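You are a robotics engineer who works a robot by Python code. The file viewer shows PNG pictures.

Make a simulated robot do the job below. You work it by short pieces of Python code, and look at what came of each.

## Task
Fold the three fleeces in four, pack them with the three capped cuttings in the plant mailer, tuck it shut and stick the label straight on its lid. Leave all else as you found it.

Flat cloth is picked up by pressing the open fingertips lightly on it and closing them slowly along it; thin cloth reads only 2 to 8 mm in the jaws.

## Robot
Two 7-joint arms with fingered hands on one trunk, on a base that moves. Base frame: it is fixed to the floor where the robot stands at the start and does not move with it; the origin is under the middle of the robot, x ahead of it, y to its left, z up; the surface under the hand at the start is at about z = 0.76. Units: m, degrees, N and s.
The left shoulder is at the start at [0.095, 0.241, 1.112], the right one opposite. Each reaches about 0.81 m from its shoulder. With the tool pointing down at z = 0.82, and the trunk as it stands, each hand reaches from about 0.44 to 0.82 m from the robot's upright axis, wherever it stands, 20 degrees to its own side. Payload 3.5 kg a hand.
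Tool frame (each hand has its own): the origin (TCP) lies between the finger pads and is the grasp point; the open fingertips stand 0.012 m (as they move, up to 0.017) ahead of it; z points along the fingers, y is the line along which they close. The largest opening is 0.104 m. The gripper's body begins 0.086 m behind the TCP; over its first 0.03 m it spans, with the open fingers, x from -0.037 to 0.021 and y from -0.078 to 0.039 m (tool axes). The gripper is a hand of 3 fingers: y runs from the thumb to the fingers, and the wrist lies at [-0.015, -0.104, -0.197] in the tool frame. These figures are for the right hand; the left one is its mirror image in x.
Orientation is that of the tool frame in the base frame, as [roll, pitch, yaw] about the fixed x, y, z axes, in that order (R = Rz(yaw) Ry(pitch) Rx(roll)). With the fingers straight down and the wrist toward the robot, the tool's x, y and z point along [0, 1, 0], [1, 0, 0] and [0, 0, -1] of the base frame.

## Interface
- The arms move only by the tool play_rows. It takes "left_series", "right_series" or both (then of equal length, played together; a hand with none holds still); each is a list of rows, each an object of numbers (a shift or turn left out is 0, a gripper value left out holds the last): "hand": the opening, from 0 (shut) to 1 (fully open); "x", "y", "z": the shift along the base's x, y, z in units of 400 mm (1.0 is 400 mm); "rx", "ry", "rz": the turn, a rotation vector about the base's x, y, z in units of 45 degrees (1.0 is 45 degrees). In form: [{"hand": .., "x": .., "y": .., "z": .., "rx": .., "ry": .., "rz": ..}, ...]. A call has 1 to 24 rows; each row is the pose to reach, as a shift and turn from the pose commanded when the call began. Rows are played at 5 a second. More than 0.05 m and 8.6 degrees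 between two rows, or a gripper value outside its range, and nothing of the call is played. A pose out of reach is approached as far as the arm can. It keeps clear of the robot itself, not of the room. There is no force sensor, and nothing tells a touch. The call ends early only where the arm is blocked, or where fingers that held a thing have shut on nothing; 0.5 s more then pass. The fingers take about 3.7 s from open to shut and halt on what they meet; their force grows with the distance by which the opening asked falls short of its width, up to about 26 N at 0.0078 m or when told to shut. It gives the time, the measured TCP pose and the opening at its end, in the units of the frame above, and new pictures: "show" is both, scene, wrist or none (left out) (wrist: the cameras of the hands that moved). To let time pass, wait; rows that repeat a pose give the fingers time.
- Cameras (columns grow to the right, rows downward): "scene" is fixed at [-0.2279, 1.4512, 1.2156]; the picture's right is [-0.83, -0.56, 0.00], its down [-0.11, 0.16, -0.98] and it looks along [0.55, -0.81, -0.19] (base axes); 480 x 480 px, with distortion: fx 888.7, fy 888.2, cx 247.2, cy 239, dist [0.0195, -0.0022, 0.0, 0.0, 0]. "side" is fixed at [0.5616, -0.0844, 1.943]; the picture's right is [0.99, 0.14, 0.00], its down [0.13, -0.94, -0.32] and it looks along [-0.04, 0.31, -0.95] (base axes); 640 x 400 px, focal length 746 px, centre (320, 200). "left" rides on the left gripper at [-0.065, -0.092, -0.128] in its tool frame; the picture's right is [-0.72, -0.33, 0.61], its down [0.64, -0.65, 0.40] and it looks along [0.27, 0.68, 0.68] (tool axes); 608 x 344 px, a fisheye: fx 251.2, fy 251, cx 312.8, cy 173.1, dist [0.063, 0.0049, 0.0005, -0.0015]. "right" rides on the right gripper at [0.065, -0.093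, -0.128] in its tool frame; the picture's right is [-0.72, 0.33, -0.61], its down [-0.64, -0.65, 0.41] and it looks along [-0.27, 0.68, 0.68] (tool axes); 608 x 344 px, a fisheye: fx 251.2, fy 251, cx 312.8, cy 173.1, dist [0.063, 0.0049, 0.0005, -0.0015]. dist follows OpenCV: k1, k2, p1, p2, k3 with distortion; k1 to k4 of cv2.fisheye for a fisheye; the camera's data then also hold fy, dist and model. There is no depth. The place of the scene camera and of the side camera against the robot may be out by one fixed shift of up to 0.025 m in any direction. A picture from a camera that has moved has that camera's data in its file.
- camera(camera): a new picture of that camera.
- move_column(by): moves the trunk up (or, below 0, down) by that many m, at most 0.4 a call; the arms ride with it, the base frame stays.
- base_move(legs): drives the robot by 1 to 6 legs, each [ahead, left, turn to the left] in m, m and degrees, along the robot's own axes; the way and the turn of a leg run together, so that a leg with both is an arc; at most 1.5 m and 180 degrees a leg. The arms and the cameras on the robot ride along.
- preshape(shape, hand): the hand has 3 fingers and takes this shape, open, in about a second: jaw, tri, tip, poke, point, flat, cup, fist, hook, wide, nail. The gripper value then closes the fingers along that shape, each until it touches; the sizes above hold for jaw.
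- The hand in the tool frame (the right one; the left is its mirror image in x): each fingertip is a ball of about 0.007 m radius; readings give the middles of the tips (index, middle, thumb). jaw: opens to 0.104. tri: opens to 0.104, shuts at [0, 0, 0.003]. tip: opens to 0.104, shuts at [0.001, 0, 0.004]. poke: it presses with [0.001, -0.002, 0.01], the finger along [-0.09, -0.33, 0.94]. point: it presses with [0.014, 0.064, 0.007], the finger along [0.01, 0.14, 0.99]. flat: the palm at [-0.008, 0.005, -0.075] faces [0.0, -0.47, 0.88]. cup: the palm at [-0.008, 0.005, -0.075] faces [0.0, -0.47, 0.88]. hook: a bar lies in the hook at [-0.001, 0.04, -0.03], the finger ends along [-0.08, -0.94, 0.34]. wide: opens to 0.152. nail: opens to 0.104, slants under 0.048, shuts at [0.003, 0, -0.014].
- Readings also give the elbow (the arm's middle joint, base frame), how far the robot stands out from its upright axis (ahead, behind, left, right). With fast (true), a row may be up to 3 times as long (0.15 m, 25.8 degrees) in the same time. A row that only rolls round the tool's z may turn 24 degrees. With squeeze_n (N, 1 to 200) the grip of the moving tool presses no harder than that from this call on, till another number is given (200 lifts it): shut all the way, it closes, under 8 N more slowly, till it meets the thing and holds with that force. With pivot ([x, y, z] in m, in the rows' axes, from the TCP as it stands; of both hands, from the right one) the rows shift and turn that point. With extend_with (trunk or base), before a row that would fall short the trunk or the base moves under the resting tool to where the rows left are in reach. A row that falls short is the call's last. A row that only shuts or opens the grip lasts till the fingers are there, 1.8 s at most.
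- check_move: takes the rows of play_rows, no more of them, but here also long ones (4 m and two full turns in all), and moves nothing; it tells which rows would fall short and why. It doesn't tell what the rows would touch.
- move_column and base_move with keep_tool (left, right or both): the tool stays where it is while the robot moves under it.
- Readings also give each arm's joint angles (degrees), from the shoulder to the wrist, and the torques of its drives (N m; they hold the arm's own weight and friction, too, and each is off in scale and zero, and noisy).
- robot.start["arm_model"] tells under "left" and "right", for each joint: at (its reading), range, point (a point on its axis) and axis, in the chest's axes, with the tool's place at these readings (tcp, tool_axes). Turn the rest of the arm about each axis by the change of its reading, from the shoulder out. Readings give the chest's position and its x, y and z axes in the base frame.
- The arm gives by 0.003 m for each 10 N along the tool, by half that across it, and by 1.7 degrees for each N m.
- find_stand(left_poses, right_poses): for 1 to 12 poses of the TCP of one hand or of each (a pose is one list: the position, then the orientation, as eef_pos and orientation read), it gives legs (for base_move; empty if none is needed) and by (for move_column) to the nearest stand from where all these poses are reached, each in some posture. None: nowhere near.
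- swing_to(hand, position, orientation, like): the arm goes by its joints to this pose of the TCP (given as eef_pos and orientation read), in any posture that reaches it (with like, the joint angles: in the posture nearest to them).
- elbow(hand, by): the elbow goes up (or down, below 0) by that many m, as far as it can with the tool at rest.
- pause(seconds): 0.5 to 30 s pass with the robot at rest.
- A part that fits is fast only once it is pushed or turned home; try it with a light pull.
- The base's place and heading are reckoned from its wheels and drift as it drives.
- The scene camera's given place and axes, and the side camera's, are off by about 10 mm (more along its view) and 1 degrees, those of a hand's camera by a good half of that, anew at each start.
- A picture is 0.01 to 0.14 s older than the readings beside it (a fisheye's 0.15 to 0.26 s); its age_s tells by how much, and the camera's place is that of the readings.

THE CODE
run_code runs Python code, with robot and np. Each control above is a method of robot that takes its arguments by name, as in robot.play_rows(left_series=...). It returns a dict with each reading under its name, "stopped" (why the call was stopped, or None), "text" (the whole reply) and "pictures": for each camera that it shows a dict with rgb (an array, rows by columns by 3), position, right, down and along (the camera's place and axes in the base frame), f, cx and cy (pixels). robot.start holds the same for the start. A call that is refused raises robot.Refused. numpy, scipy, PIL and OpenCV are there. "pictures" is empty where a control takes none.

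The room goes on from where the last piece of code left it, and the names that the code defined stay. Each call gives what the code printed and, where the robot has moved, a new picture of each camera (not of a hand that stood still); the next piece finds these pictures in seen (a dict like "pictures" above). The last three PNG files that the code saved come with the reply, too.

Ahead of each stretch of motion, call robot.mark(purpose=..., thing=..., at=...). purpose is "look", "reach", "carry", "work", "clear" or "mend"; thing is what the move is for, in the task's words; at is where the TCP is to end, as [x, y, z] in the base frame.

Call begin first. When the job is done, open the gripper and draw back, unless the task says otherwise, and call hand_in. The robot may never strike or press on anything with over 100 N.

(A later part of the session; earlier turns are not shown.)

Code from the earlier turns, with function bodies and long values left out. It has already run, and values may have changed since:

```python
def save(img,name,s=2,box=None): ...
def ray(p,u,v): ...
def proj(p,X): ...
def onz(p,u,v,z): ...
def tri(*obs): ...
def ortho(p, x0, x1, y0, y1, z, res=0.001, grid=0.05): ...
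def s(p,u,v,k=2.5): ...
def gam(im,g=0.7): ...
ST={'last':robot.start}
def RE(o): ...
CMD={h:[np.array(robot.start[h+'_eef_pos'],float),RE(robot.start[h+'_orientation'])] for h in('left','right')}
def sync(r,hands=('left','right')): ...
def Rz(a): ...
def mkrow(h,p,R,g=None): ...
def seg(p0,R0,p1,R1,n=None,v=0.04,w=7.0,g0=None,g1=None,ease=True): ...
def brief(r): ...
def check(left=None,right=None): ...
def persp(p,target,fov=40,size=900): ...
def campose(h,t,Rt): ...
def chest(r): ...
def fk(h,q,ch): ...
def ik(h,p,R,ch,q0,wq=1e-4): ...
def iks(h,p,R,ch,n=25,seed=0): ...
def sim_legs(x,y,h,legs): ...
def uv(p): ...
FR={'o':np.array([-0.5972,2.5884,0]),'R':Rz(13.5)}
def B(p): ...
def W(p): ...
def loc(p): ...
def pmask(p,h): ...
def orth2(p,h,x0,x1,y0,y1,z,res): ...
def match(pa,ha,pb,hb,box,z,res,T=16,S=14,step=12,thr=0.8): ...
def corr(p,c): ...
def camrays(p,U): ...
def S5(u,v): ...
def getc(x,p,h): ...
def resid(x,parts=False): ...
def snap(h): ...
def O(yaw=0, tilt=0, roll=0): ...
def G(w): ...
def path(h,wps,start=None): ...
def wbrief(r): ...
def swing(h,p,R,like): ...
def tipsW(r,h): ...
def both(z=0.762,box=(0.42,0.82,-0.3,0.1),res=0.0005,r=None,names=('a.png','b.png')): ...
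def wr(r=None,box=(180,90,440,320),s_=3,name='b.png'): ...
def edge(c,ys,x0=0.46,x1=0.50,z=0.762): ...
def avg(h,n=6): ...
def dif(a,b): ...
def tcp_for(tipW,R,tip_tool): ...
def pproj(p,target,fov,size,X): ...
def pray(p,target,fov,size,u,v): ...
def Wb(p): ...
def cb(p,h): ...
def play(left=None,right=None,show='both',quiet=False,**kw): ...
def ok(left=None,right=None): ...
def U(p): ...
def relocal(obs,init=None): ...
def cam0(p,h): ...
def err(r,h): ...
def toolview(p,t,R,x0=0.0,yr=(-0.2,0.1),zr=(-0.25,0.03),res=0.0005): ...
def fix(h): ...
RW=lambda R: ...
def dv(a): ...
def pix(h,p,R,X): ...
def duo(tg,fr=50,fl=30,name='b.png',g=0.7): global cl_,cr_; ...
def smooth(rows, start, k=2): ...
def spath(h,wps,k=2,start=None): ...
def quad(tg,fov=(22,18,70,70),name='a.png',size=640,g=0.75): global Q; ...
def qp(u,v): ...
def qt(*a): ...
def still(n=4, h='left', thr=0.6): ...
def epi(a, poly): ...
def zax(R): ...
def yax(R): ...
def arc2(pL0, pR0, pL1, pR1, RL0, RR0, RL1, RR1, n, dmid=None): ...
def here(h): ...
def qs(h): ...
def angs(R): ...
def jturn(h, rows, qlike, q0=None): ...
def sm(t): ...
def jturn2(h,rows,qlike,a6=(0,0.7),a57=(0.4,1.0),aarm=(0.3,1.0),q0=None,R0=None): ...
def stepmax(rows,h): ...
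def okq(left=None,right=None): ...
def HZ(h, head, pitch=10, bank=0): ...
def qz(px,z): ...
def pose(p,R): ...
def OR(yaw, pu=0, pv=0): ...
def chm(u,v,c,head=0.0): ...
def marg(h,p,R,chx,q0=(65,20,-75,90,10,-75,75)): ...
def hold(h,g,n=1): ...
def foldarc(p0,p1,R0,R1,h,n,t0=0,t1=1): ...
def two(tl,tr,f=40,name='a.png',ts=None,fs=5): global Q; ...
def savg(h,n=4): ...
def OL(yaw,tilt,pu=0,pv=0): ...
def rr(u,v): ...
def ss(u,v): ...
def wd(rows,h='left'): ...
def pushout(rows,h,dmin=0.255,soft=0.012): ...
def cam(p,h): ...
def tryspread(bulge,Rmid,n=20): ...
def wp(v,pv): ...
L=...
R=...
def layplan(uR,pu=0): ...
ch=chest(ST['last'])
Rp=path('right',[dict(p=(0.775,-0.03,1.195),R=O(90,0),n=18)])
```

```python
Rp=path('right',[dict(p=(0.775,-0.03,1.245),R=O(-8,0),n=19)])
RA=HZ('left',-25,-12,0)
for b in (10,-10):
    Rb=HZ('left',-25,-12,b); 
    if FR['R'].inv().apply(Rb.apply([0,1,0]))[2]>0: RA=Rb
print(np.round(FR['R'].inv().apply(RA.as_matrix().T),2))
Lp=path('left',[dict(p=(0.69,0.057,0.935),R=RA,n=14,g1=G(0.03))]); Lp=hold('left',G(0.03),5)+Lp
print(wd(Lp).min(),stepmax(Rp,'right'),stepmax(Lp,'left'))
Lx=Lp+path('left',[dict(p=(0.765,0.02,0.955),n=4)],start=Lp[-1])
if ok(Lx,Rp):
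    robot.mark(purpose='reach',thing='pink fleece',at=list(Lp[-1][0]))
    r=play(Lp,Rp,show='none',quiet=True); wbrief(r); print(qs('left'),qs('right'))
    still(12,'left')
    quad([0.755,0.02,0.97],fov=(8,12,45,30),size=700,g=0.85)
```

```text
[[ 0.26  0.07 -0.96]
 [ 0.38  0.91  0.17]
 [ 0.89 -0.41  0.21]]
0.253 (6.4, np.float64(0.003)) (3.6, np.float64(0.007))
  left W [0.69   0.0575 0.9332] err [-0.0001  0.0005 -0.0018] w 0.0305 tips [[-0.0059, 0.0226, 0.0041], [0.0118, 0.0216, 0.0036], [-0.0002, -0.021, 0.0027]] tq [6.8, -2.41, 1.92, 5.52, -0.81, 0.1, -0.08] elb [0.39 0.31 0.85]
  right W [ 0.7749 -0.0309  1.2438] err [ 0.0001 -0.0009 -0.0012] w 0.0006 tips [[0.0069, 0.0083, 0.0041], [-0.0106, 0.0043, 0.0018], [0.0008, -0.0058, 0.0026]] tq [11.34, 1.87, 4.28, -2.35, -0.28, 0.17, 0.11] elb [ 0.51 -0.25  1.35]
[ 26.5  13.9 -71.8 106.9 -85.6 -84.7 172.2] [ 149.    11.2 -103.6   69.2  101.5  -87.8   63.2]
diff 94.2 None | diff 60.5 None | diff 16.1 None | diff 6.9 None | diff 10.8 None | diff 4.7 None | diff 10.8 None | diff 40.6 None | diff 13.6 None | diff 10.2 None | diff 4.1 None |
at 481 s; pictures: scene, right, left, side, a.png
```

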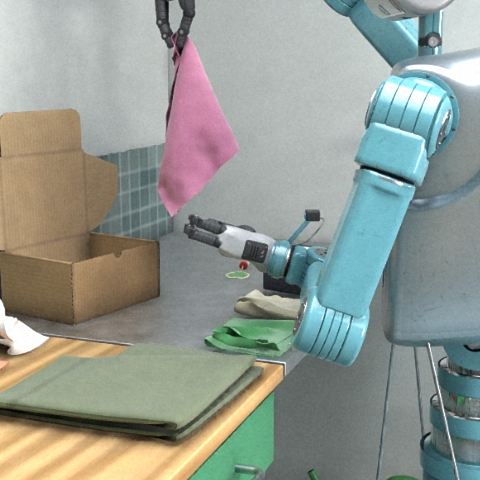

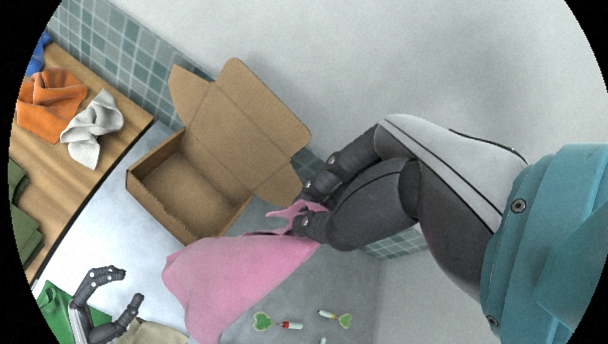

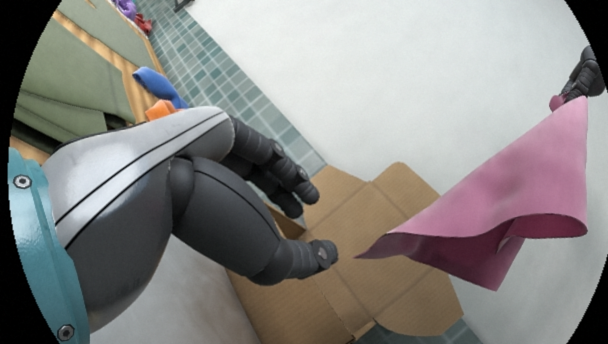

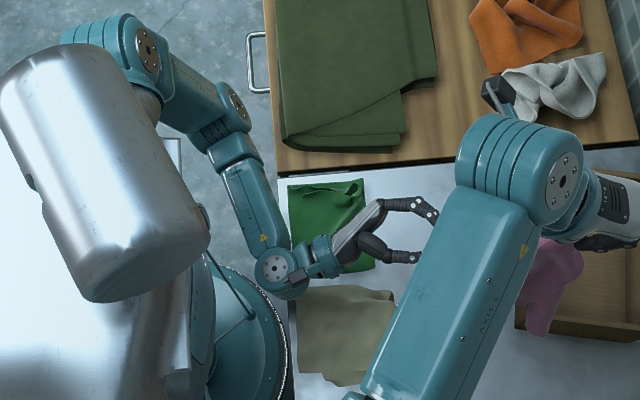

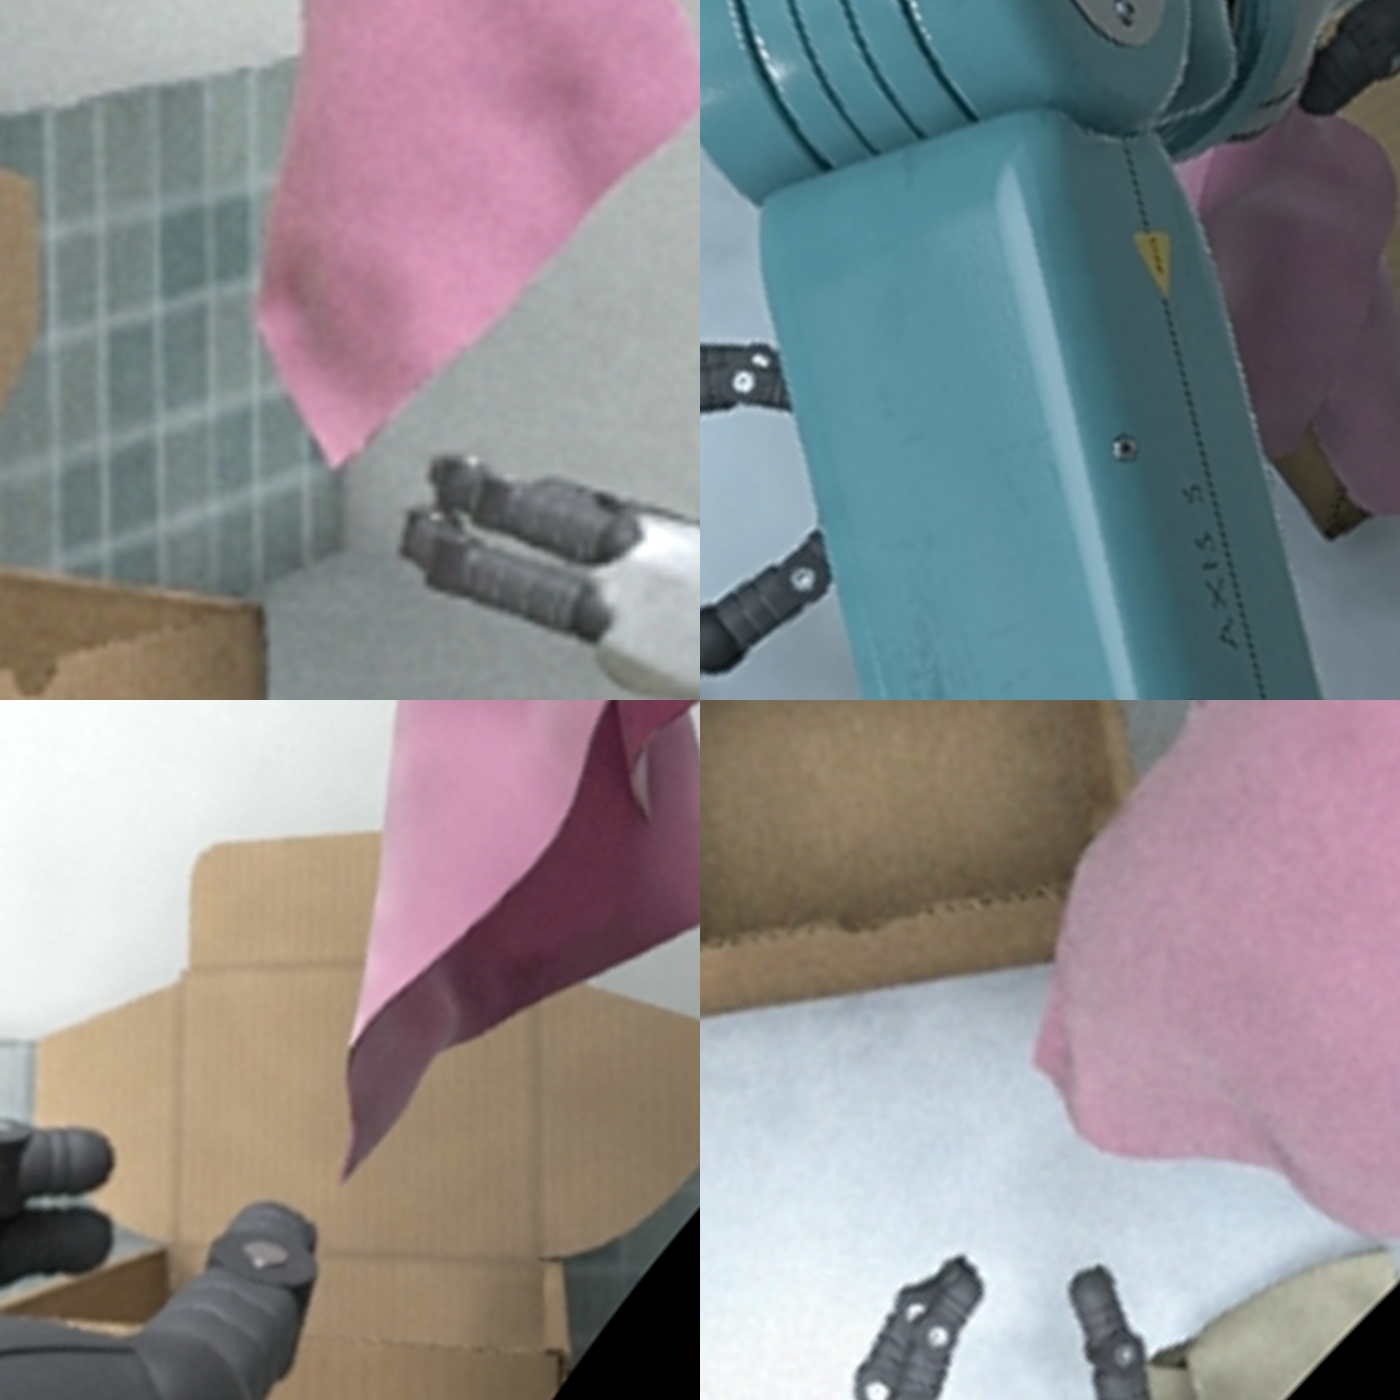

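```python
print('A',qt((335,467),(343,1183)),qt((343,1183),(1035,1060)))
for y in ((400,405),(420,385),(440,368)): print('h1',qt(y,(350,1047)))
print('h1r',qt((350,1047),(1075,1125)))
print('h2',qt((260,320),(440,1050)),qt((260,320),(470,1040)),qt((295,395),(395,1130)))
print(tipsW(r,'left'))
```

```text
A (array([0.7593, 0.0219, 0.933 ]), [0.0011, 0.0011]) (array([0.7599, 0.0226, 0.9341]), [0.0009, 0.0009])
h1 (array([0.7354, 0.0215, 0.9616]), [0.008, 0.008])
h1 (array([0.7294, 0.0207, 0.9647]), [0.0044, 0.0044])
h1 (array([0.7232, 0.0201, 0.9673]), [0.0013, 0.0013])
h1r (array([0.7295, 0.0207, 0.9689]), [0.0009, 0.0009])
h2 (array([ 0.8008, -0.0091,  0.9728]), [0.0001, 0.0001]) (array([ 0.8049, -0.0188,  0.9738]), [0.0025, 0.0025]) (array([0.7809, 0.0062, 0.9496]), [0.0019, 0.0019])
[[0.7008 0.0759 0.9436]
 [0.7046 0.0765 0.9262]
 [0.6843 0.0373 0.9304]]
at 481 s; pictures: none, as the robot has not moved
```

```python
pA=np.array([0.755,0.015,0.9555])
Lp=spath('left',[dict(p=pA+[-0.035,0.015,-0.012],n=3),dict(p=pA,n=5,ease=True)],k=1)
if ok(Lp,None):
    robot.mark(purpose='reach',thing='pink fleece',at=list(B(pA)))
    r=play(Lp,None,show='none',quiet=True); wbrief(r); print(qs('left'))
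    quad(pA,fov=(5,12,36,18),size=700,g=0.85)
```

```text
left W [0.7555 0.0149 0.9539] err [ 0.0005  0.     -0.0016] w 0.0305 tips [[-0.0059, 0.0226, 0.0041], [0.0118, 0.0216, 0.0036], [-0.0002, -0.021, 0.0027]] tq [8.24, -3.7, 2.16, 5.38, -0.9, 0.11, -0.04] elb [0.43 0.26 0.86]
  right W [ 0.775  -0.0304  1.244 ] err [ 0.0001 -0.0004 -0.001 ] w 0.0006 tips [[0.0069, 0.0083, 0.0041], [-0.0106, 0.0043, 0.0018], [0.0008, -0.0058, 0.0026]] tq [10.93, 1.8, 4.2, -2.75, -0.36, 0.23, 0.04] elb [ 0.51 -0.25  1.35]
[ 34.3   3.8 -67.2  94.4 -80.9 -79.7 172. ]
at 483 s; pictures: scene, left, side, a.png
```

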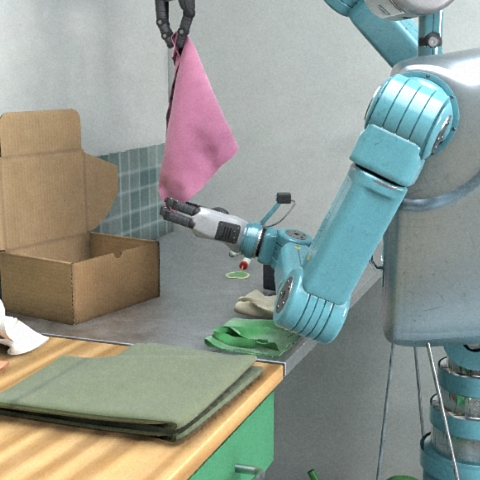

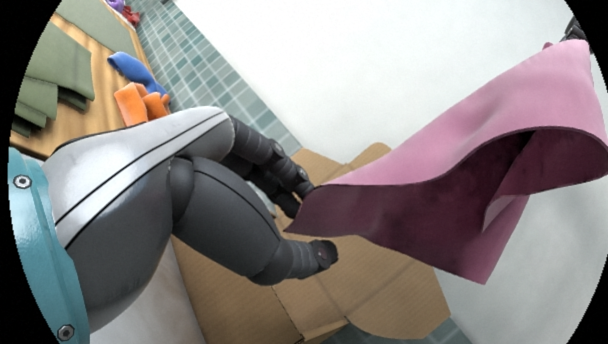

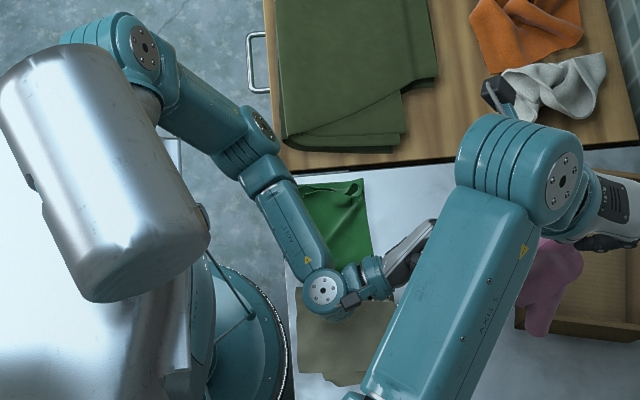

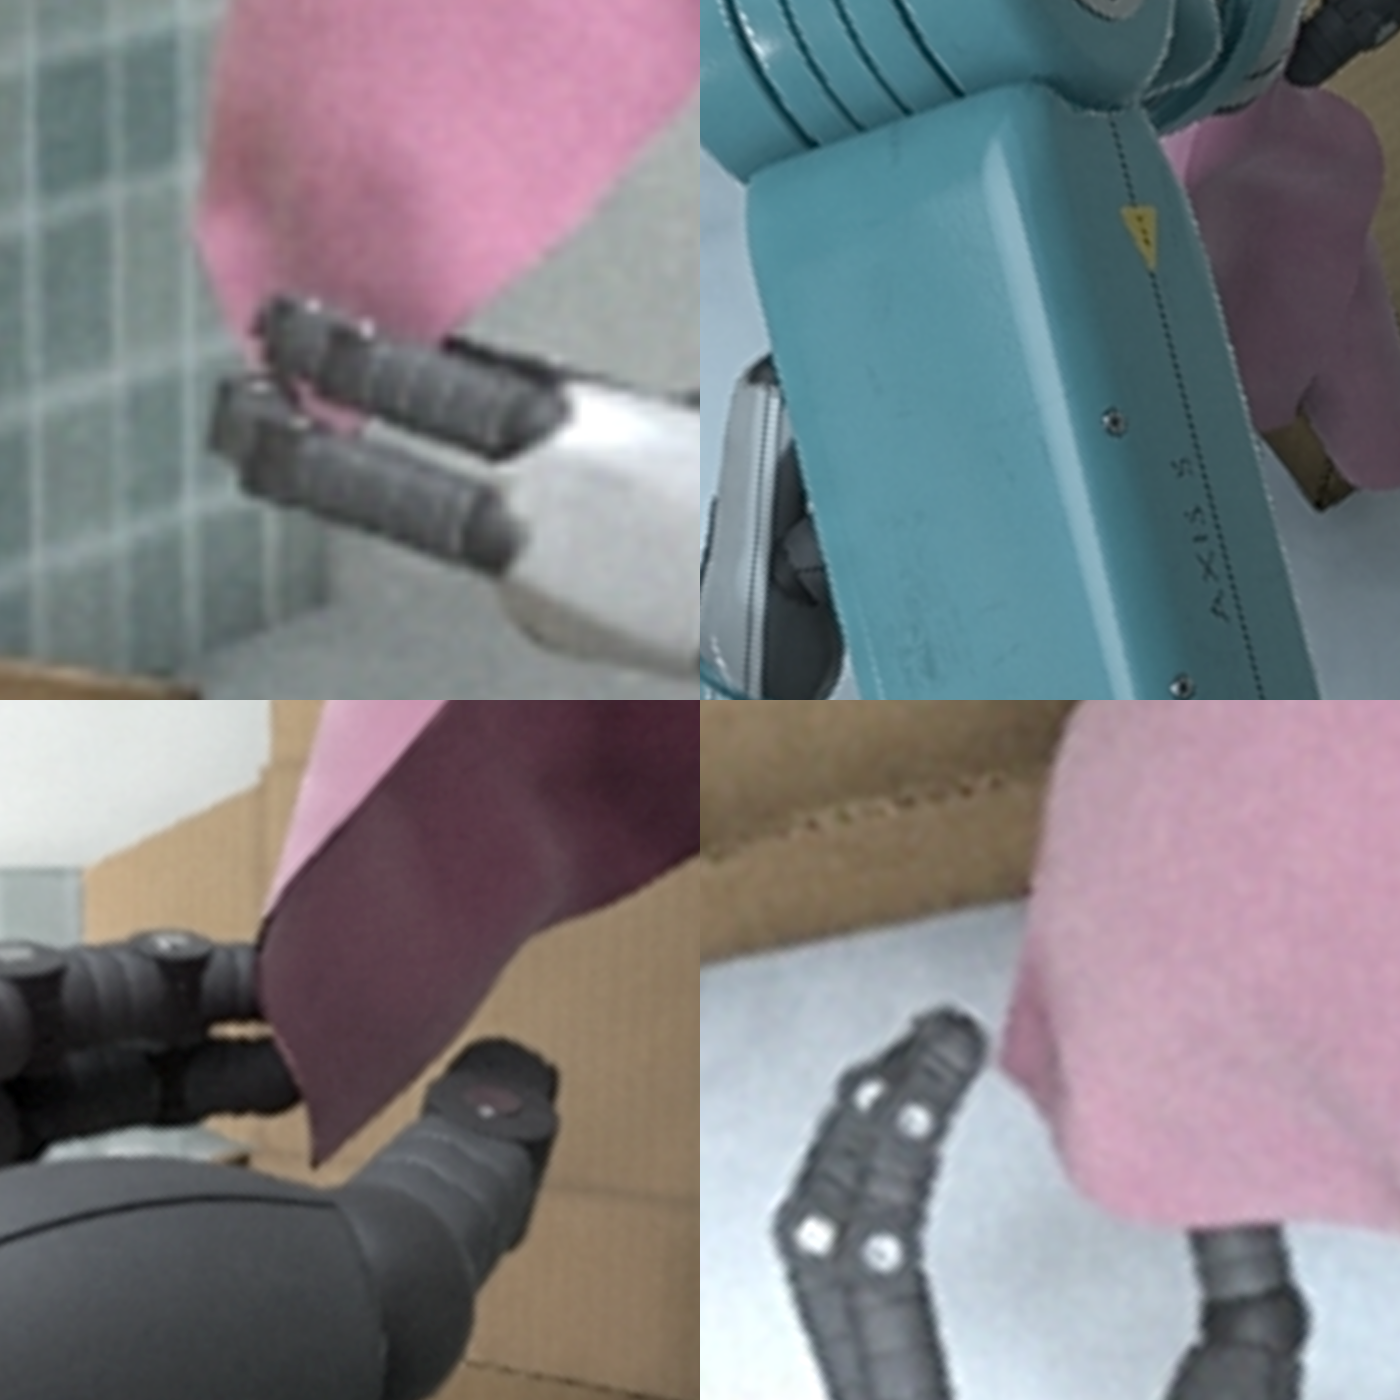

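```python
Lp=path('left',[dict(p=pA+[0,0.002,0.003],n=4,g0=G(0.03),g1=G(0.014),ease=False)]); Lp+=[(Lp[-1][0],Lp[-1][1],0.0)]*2
r=play(Lp,None,show='none',quiet=True,squeeze_n=15); wbrief(r)
quad(pA,fov=(5,12,36,18),size=600,g=0.7)
```

```text
left W [0.7557 0.0172 0.9568] err [ 0.0006  0.0004 -0.0017] w 0.0 tips [[-0.0075, 0.0041, 0.0047], [0.0108, 0.0017, 0.005], [-0.0006, -0.0073, 0.0053]] tq [8.8, -4.08, 2.21, 5.17, -0.91, 0.14, -0.01] elb [0.43 0.26 0.86]
  right W [ 0.775  -0.0304  1.244 ] err [ 0.0001 -0.0004 -0.001 ] w 0.0006 tips [[0.0069, 0.0083, 0.0041], [-0.0106, 0.0043, 0.0018], [0.0008, -0.0058, 0.0026]] tq [10.72, 1.7, 4.2, -3.01, -0.4, 0.21, 0.03] elb [ 0.51 -0.25  1.35]
at 487 s; pictures: scene, left, side, a.png
```

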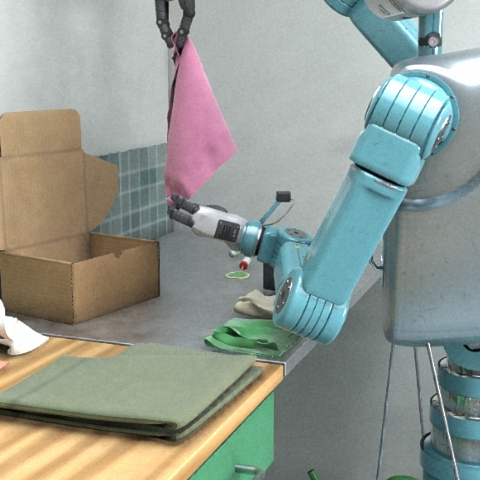

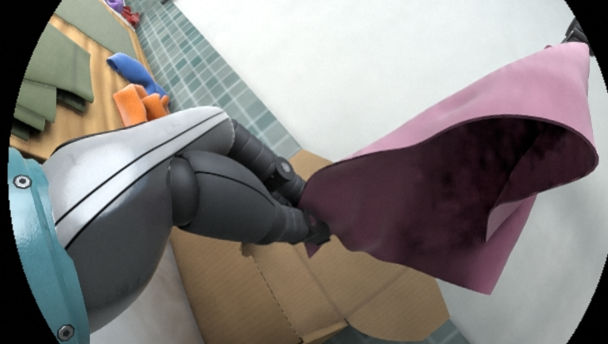

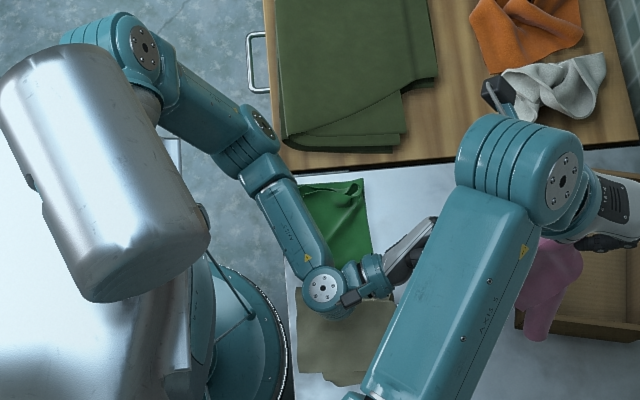

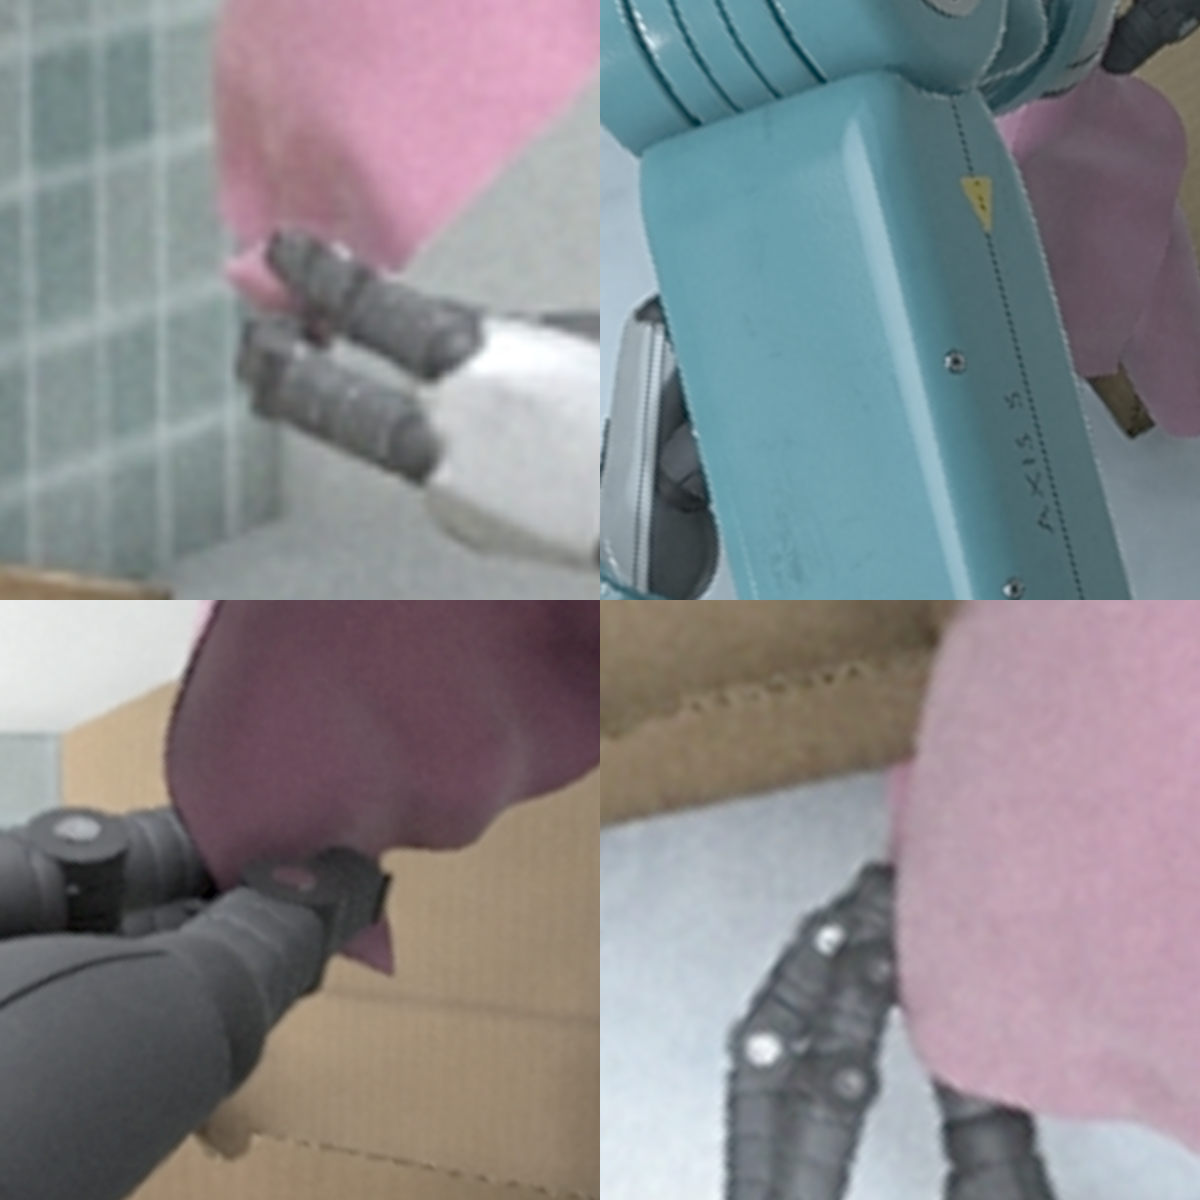

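```python
def swap(pL1,pR1,RL1,RR1,Rmid,bulge,n=24,dmid=0.275,nm=12):
    L,R=arc2(here('left'),here('right'),pL1,pR1,CMD['left'][1],CMD['right'][1],RL1,RR1,n,dmid=dmid)
    Rs=[x[1] for x in spath('left',[dict(R=Rmid,n=nm),dict(R=RL1,n=n-nm)])]
    Rs=Rs[:n-1]+[RL1]
    L=[(p+FR['R'].apply([bulge*np.sin(np.pi*(i+1)/n)**1.5,0,0]),Rs[i],None) for i,(p,_,g) in enumerate(L)]
    return L,R
for RL1,Rm in ((OL(10,0,15,10),OL(10,0,52,-28)),(OL(20,0,15,20),OL(10,0,52,-28))):
    L,R=swap([0.755,0.10,1.19],[0.745,-0.15,1.08],RL1,O(10,10),Rm,0.02,n=26,nm=13)
    print(wd(L).min(),stepmax(L,'left'),stepmax(R,'right'),okq(L,R))
for a,b in list(zip(L,R))[1::3]: print(np.round(W(a[0]),3),np.round(W(b[0]),3),round(np.linalg.norm(a[0]-b[0]),3))
ch=chest(ST['last'])
for yaw,pv in ((20,20),(50,20),(70,20),(50,10)):
    print(yaw,pv,[(int(a),np.round(q).astype(int).tolist()) for a,q,e in iks('left',B(np.array([0.77,0.06,1.19])),OL(yaw,0,15,pv),ch,n=10)[:2]])
```

```text
code226:5: RuntimeWarning: invalid value encountered in scalar power
  L=[(p+FR['R'].apply([bulge*np.sin(np.pi*(i+1)/n)**1.5,0,0]),Rs[i],None) for i,(p,_,g) in enumerate(L)]
Traceback (most recent call last):
  File "code226", line 9, in <module>
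    print(wd(L).min(),stepmax(L,'left'),stepmax(R,'right'),okq(L,R))
                                                           ~~~^^^^^
  File "code83", line 21, in okq
    with contextlib.redirect_stdout(b): v=ok(left,right)
                                          ~~^^^^^^^^^^^^
  File "code48", line 25, in ok
    t=check(sub(left),sub(right))
  File "code4", line 48, in check
    r=robot.check_move(**a); return r['text']
Refused: NaN is not a number from -3.75 to 3.75
at 487 s; pictures: none, as the robot has not moved
```

```python
def swap(pL1,pR1,RL1,RR1,Rmid,bulge,n=24,dmid=0.275,nm=12):
    L,R=arc2(here('left'),here('right'),pL1,pR1,CMD['left'][1],CMD['right'][1],RL1,RR1,n,dmid=dmid)
    Rs=[x[1] for x in spath('left',[dict(R=Rmid,n=nm),dict(R=RL1,n=n-nm)])]
    Rs=Rs[:n-1]+[RL1]
    L=[(p+FR['R'].apply([bulge*abs(np.sin(np.pi*(i+1)/n))**1.5,0,0]),Rs[i],None) for i,(p,_,g) in enumerate(L)]
    return L,R
for RL1,Rm in ((OL(10,0,15,10),OL(10,0,52,-28)),(OL(20,0,15,20),OL(10,0,52,-28))):
    L,R=swap([0.755,0.10,1.19],[0.745,-0.15,1.08],RL1,O(10,10),Rm,0.02,n=26,nm=13)
    print(wd(L).min(),stepmax(L,'left'),stepmax(R,'right'),okq(L,R))
for a,b in list(zip(L,R))[1::3]: print(np.round(W(a[0]),3),np.round(W(b[0]),3),round(np.linalg.norm(a[0]-b[0]),3))
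ch=chest(ST['last'])
for yaw,pv in ((20,20),(50,20),(70,20),(50,10)):
    print(yaw,pv,[(int(a),np.round(q).astype(int).tolist()) for a,q,e in iks('left',B(np.array([0.77,0.06,1.19])),OL(yaw,0,15,pv),ch,n=10)[:2]])
```

```text
0.29 (4.4, np.float64(0.013)) (1.0, np.float64(0.011)) (True, '')
0.292 (4.4, np.float64(0.013)) (1.0, np.float64(0.011)) (False, 'left hand would fall short: row 20, 21, 22, 23, 24 (row 20: joint 2, 6 at its end (1 is at the shoulder); short by 0.004 m and 1.0 degrees; another posture of the arm rea')
[0.757 0.028 0.963] [ 0.774 -0.043  1.243] 0.289
[0.763 0.05  0.977] [ 0.772 -0.068  1.236] 0.285
[0.769 0.073 0.999] [ 0.768 -0.096  1.222] 0.281
[0.773 0.095 1.029] [ 0.764 -0.122  1.201] 0.277
[0.774 0.109 1.066] [ 0.76  -0.142  1.174] 0.275
[0.771 0.116 1.104] [ 0.755 -0.154  1.145] 0.273
[0.766 0.114 1.14 ] [ 0.751 -0.157  1.118] 0.273
[0.759 0.108 1.17 ] [ 0.747 -0.155  1.095] 0.273
[0.755 0.1   1.19 ] [ 0.745 -0.15   1.08 ] 0.273
20 20 [(16, [154, -1, -115, 84, -92, 88, -94]), (0, [128, 3, -83, 84, 57, -115, 77])]
50 20 [(0, [141, -9, -104, 69, -103, 115, -75]), (0, [141, -9, -104, 69, 77, -115, 105])]
70 20 [(0, [145, -19, -120, 53, 93, -115, 116]), (0, [145, -19, -120, 53, -87, 115, -64])]
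50 10 [(0, [138, -3, -97, 72, 76, -115, 110]), (0, [138, -3, -97, 72, -104, 115, -70])]
at 487 s; pictures: scene, side
```

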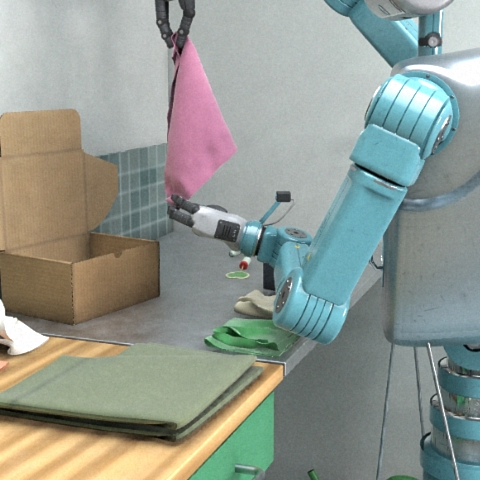

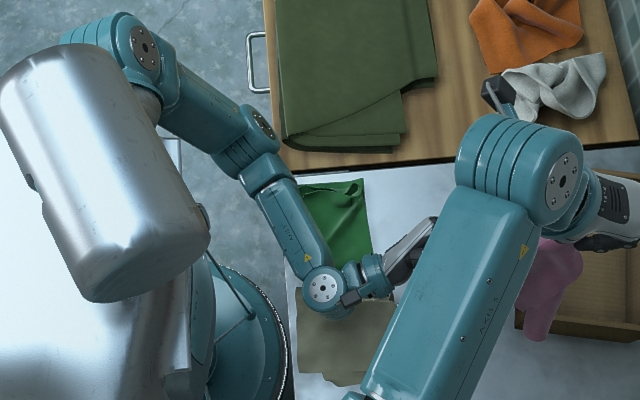

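```python
L,R=swap([0.755,0.10,1.19],[0.745,-0.15,1.08],OL(10,0,15,10),O(10,10),OL(10,0,52,-28),0.02,n=24,nm=12)
if ok(L,R):
    robot.mark(purpose='work',thing='pink fleece',at=list(L[-1][0]))
    r=play(L,R,show='none',quiet=True); wbrief(r); print(qs('left'),qs('right'))
    quad([0.75,-0.02,1.05],fov=(16,18,80,80),size=640,g=0.8)
```

```text
left W [0.7552 0.1003 1.1885] err [ 0.0001  0.0003 -0.0015] w 0.0 tips [[-0.0088, 0.0039, 0.005], [0.0108, 0.0017, 0.005], [0.0006, -0.0041, 0.0041]] tq [13.02, -0.01, 5.27, -1.05, -0.88, 0.05, 0.09] elb [0.58 0.33 1.24]
  right W [ 0.7453 -0.1503  1.0782] err [ 0.0003 -0.0003 -0.0018] w 0.0005 tips [[0.0069, 0.0083, 0.0041], [-0.0106, 0.0043, 0.0018], [0.0008, -0.0058, 0.0026]] tq [9.64, -2.62, 5.92, -1.81, -0.28, 0.18, -0.04] elb [ 0.47 -0.43  1.26]
[ 120.3   16.5  -69.9   99.9   55.7 -114.4   72.5] [ 141.6   51.1 -112.6  122.4   73.3  -62.4   68.2]
at 494 s; pictures: scene, right, left, side, a.png
```

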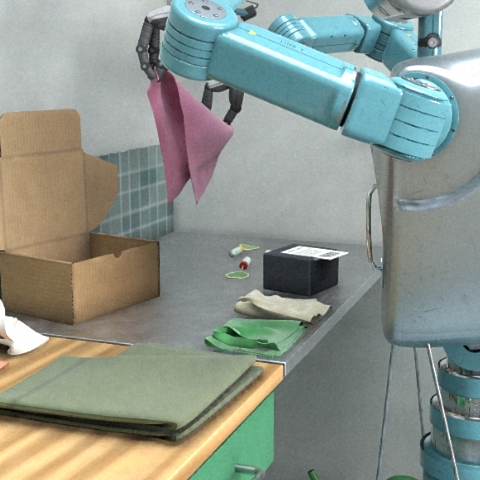

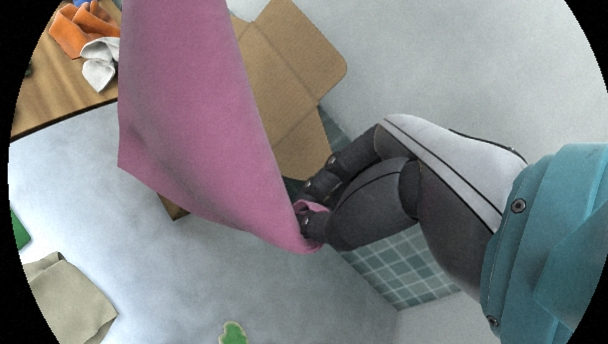

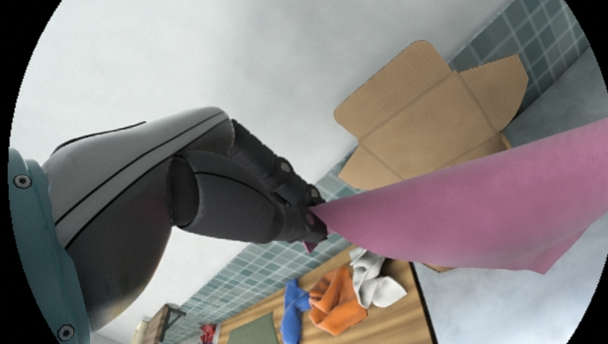

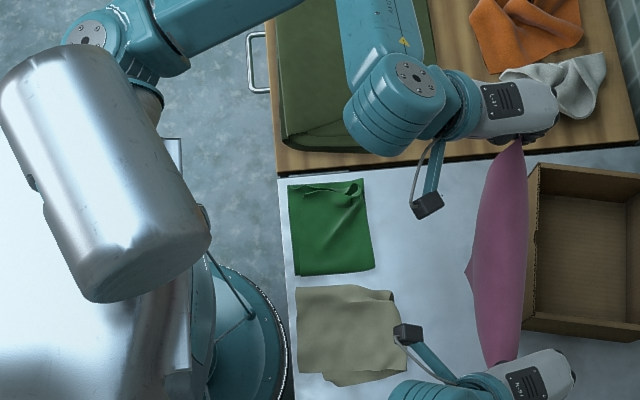

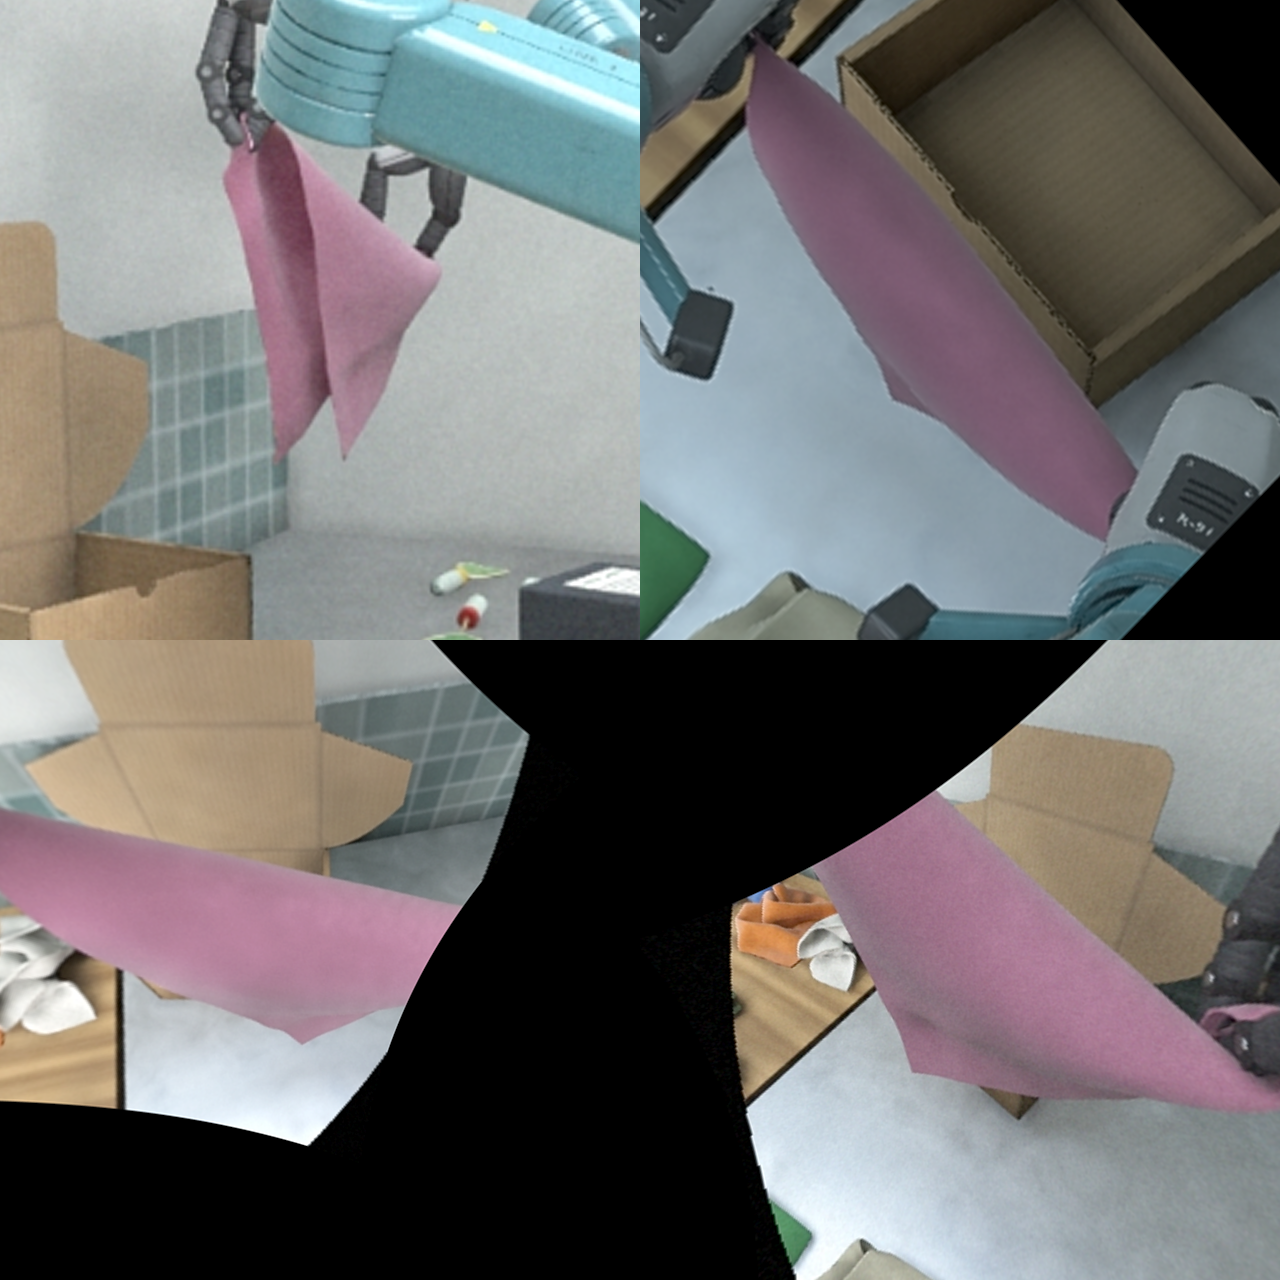

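```python
g=G(0.035); pR=np.array(here('right'))
Rp=path('right',[dict(p=pR+[0,0.015,-0.025],n=3)])
Rp+=[(Rp[-1][0],Rp[-1][1],g)]
Rp+=spath('right',[dict(p=pR+[0.005,-0.02,0.02],n=4,g1=g),dict(p=(0.75,-0.16,1.05),R=OL(-5,0,45,28),n=8,g1=g)],k=1,start=Rp[-1])
Rp=Rp[:4]+pushout(Rp[4:],'right',0.25,0.006)
print(stepmax(Rp,'right'),np.round([W(x[0]) for x in Rp[::3]],3))
if ok(None,Rp):
    robot.mark(purpose='clear',thing='pink fleece',at=list(Rp[-1][0]))
    r=play(None,Rp,show='none',quiet=True); wbrief(r); print(qs('left'),qs('right'))
    still(12,'left')
    quad([0.75,0.08,1.0],fov=(17,18,80,80),size=640,g=0.8)
```

```text
(6.2, np.float64(0.014)) [[ 0.745 -0.146  1.073]
 [ 0.745 -0.135  1.055]
 [ 0.749 -0.161  1.089]
 [ 0.75  -0.168  1.088]
 [ 0.752 -0.164  1.069]
 [ 0.768 -0.158  1.048]]
  left W [0.7551 0.1002 1.1886] err [ 0.      0.0002 -0.0014] w 0.0 tips [[-0.0088, 0.0039, 0.005], [0.0108, 0.0017, 0.005], [0.0006, -0.0041, 0.0041]] tq [13.01, 0.34, 4.99, -1.13, -0.78, 0.19, 0.07] elb [0.58 0.33 1.24]
  right W [ 0.768  -0.1592  1.0471] err [ 0.0004 -0.0007 -0.0008] w 0.0352 tips [[0.0059, 0.0247, 0.0042], [-0.0105, 0.0248, 0.0042], [-0.0001, -0.0255, 0.004]] tq [8.39, -1.9, 5.1, 0.24, -0.78, -0.42, 0.03] elb [ 0.49 -0.46  1.17]
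[ 120.2   16.5  -69.8  100.    55.6 -114.4   72.5] [ 116.2   58.1 -114.8  140.7    2.   -79.1  134.3]
diff 89.6 None | diff 98.1 None | diff 62.2 None | diff 112.5 None | diff 55.8 None | diff 85.6 None | diff 77.9 None | diff 87.8 None | diff 54.9 None | diff 47.6 None | diff 69.5 None |
at 502 s; pictures: scene, right, side, a.png
```

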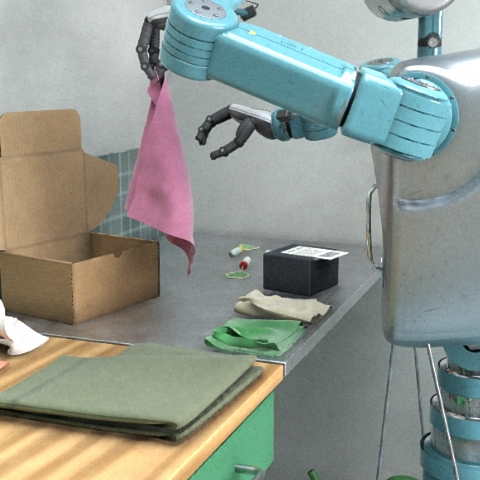

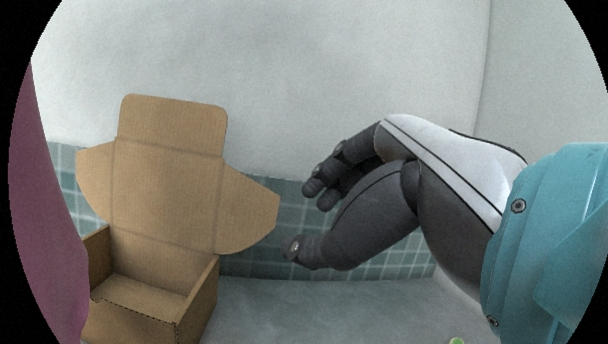

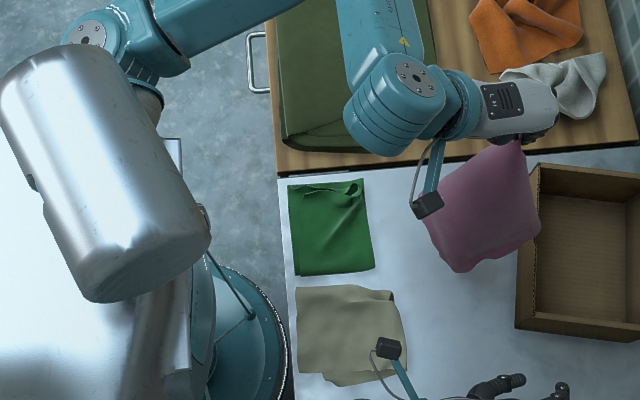

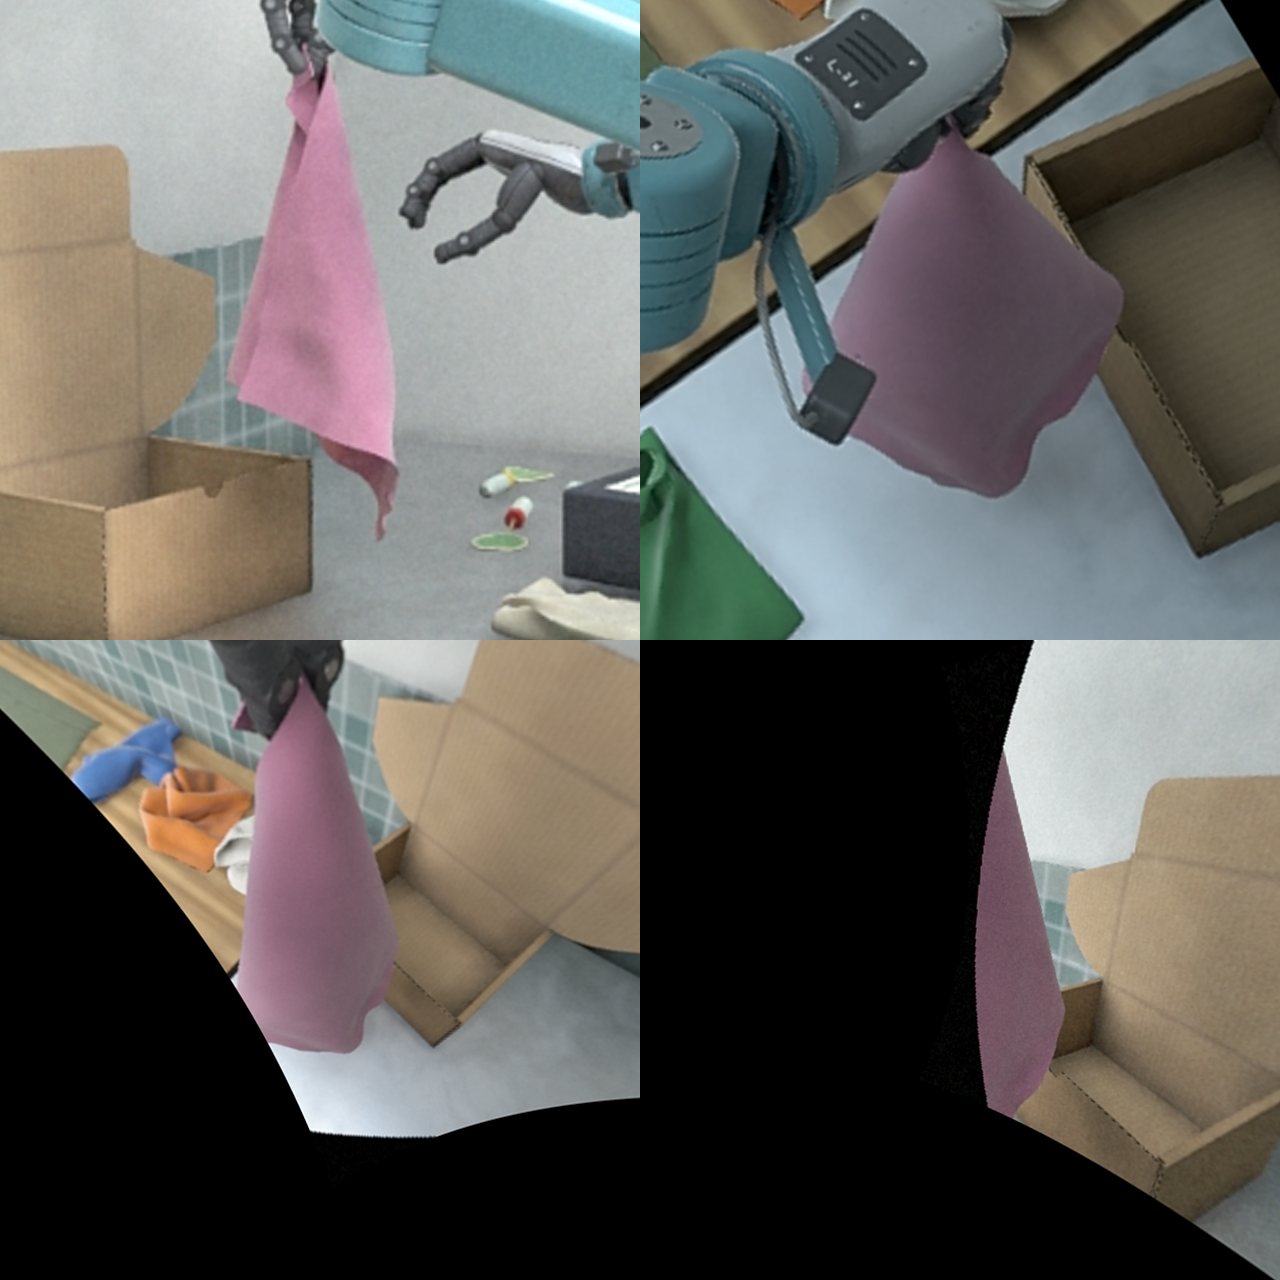

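```python
ch=chest(ST['last']); P=B(np.array([0.775,0.07,1.19]))
for yaw,pu,pv in ((220,25,0),(200,20,0),(200,30,-10),(180,25,0),(160,25,0),(120,25,0),(90,20,0),(45,15,0)):
    S=[s for s in iks('left',P,OL(yaw,0,pu,pv),ch,n=14)]
    out=[]
    for a,q,e in S[:3]:
        q=q.copy()
        if q[5]<0: q[4]-=180*np.sign(q[4]); q[5]*=-1; q[6]-=180*np.sign(q[6])
        out.append((int(a),np.round(q).astype(int).tolist()))
    print(yaw,pu,pv,wd([(P,OL(yaw,0,pu,pv),0)]),out[:2])
quad([0.78,0.11,0.97],fov=(9,18,60,80),size=640,g=0.8)
```

```text
220 25 0 [0.561] [(14, [132, 6, -93, 43, -47, 100, 81]), (0, [118, 1, -52, 43, -85, 115, 88])]
200 20 0 [0.599] []
200 30 -10 [0.553] [(14, [132, 8, -92, 48, -48, 101, 65]), (0, [118, 4, -54, 48, -81, 115, 72])]
180 25 0 [0.596] []
160 25 0 [0.599] []
120 25 0 [0.573] [(0, [146, -22, -141, 32, -44, 115, -23]), (0, [146, -22, -140, 32, -44, 115, -23])]
90 20 0 [0.546] [(6, [153, -16, -133, 52, -57, 104, -42]), (0, [143, -11, -112, 52, -78, 115, -37])]
45 15 0 [0.482] [(0, [131, 5, -85, 80, -111, 115, -70]), (0, [131, 5, -85, 80, -111, 115, -70])]
at 504 s; pictures: a.png
```

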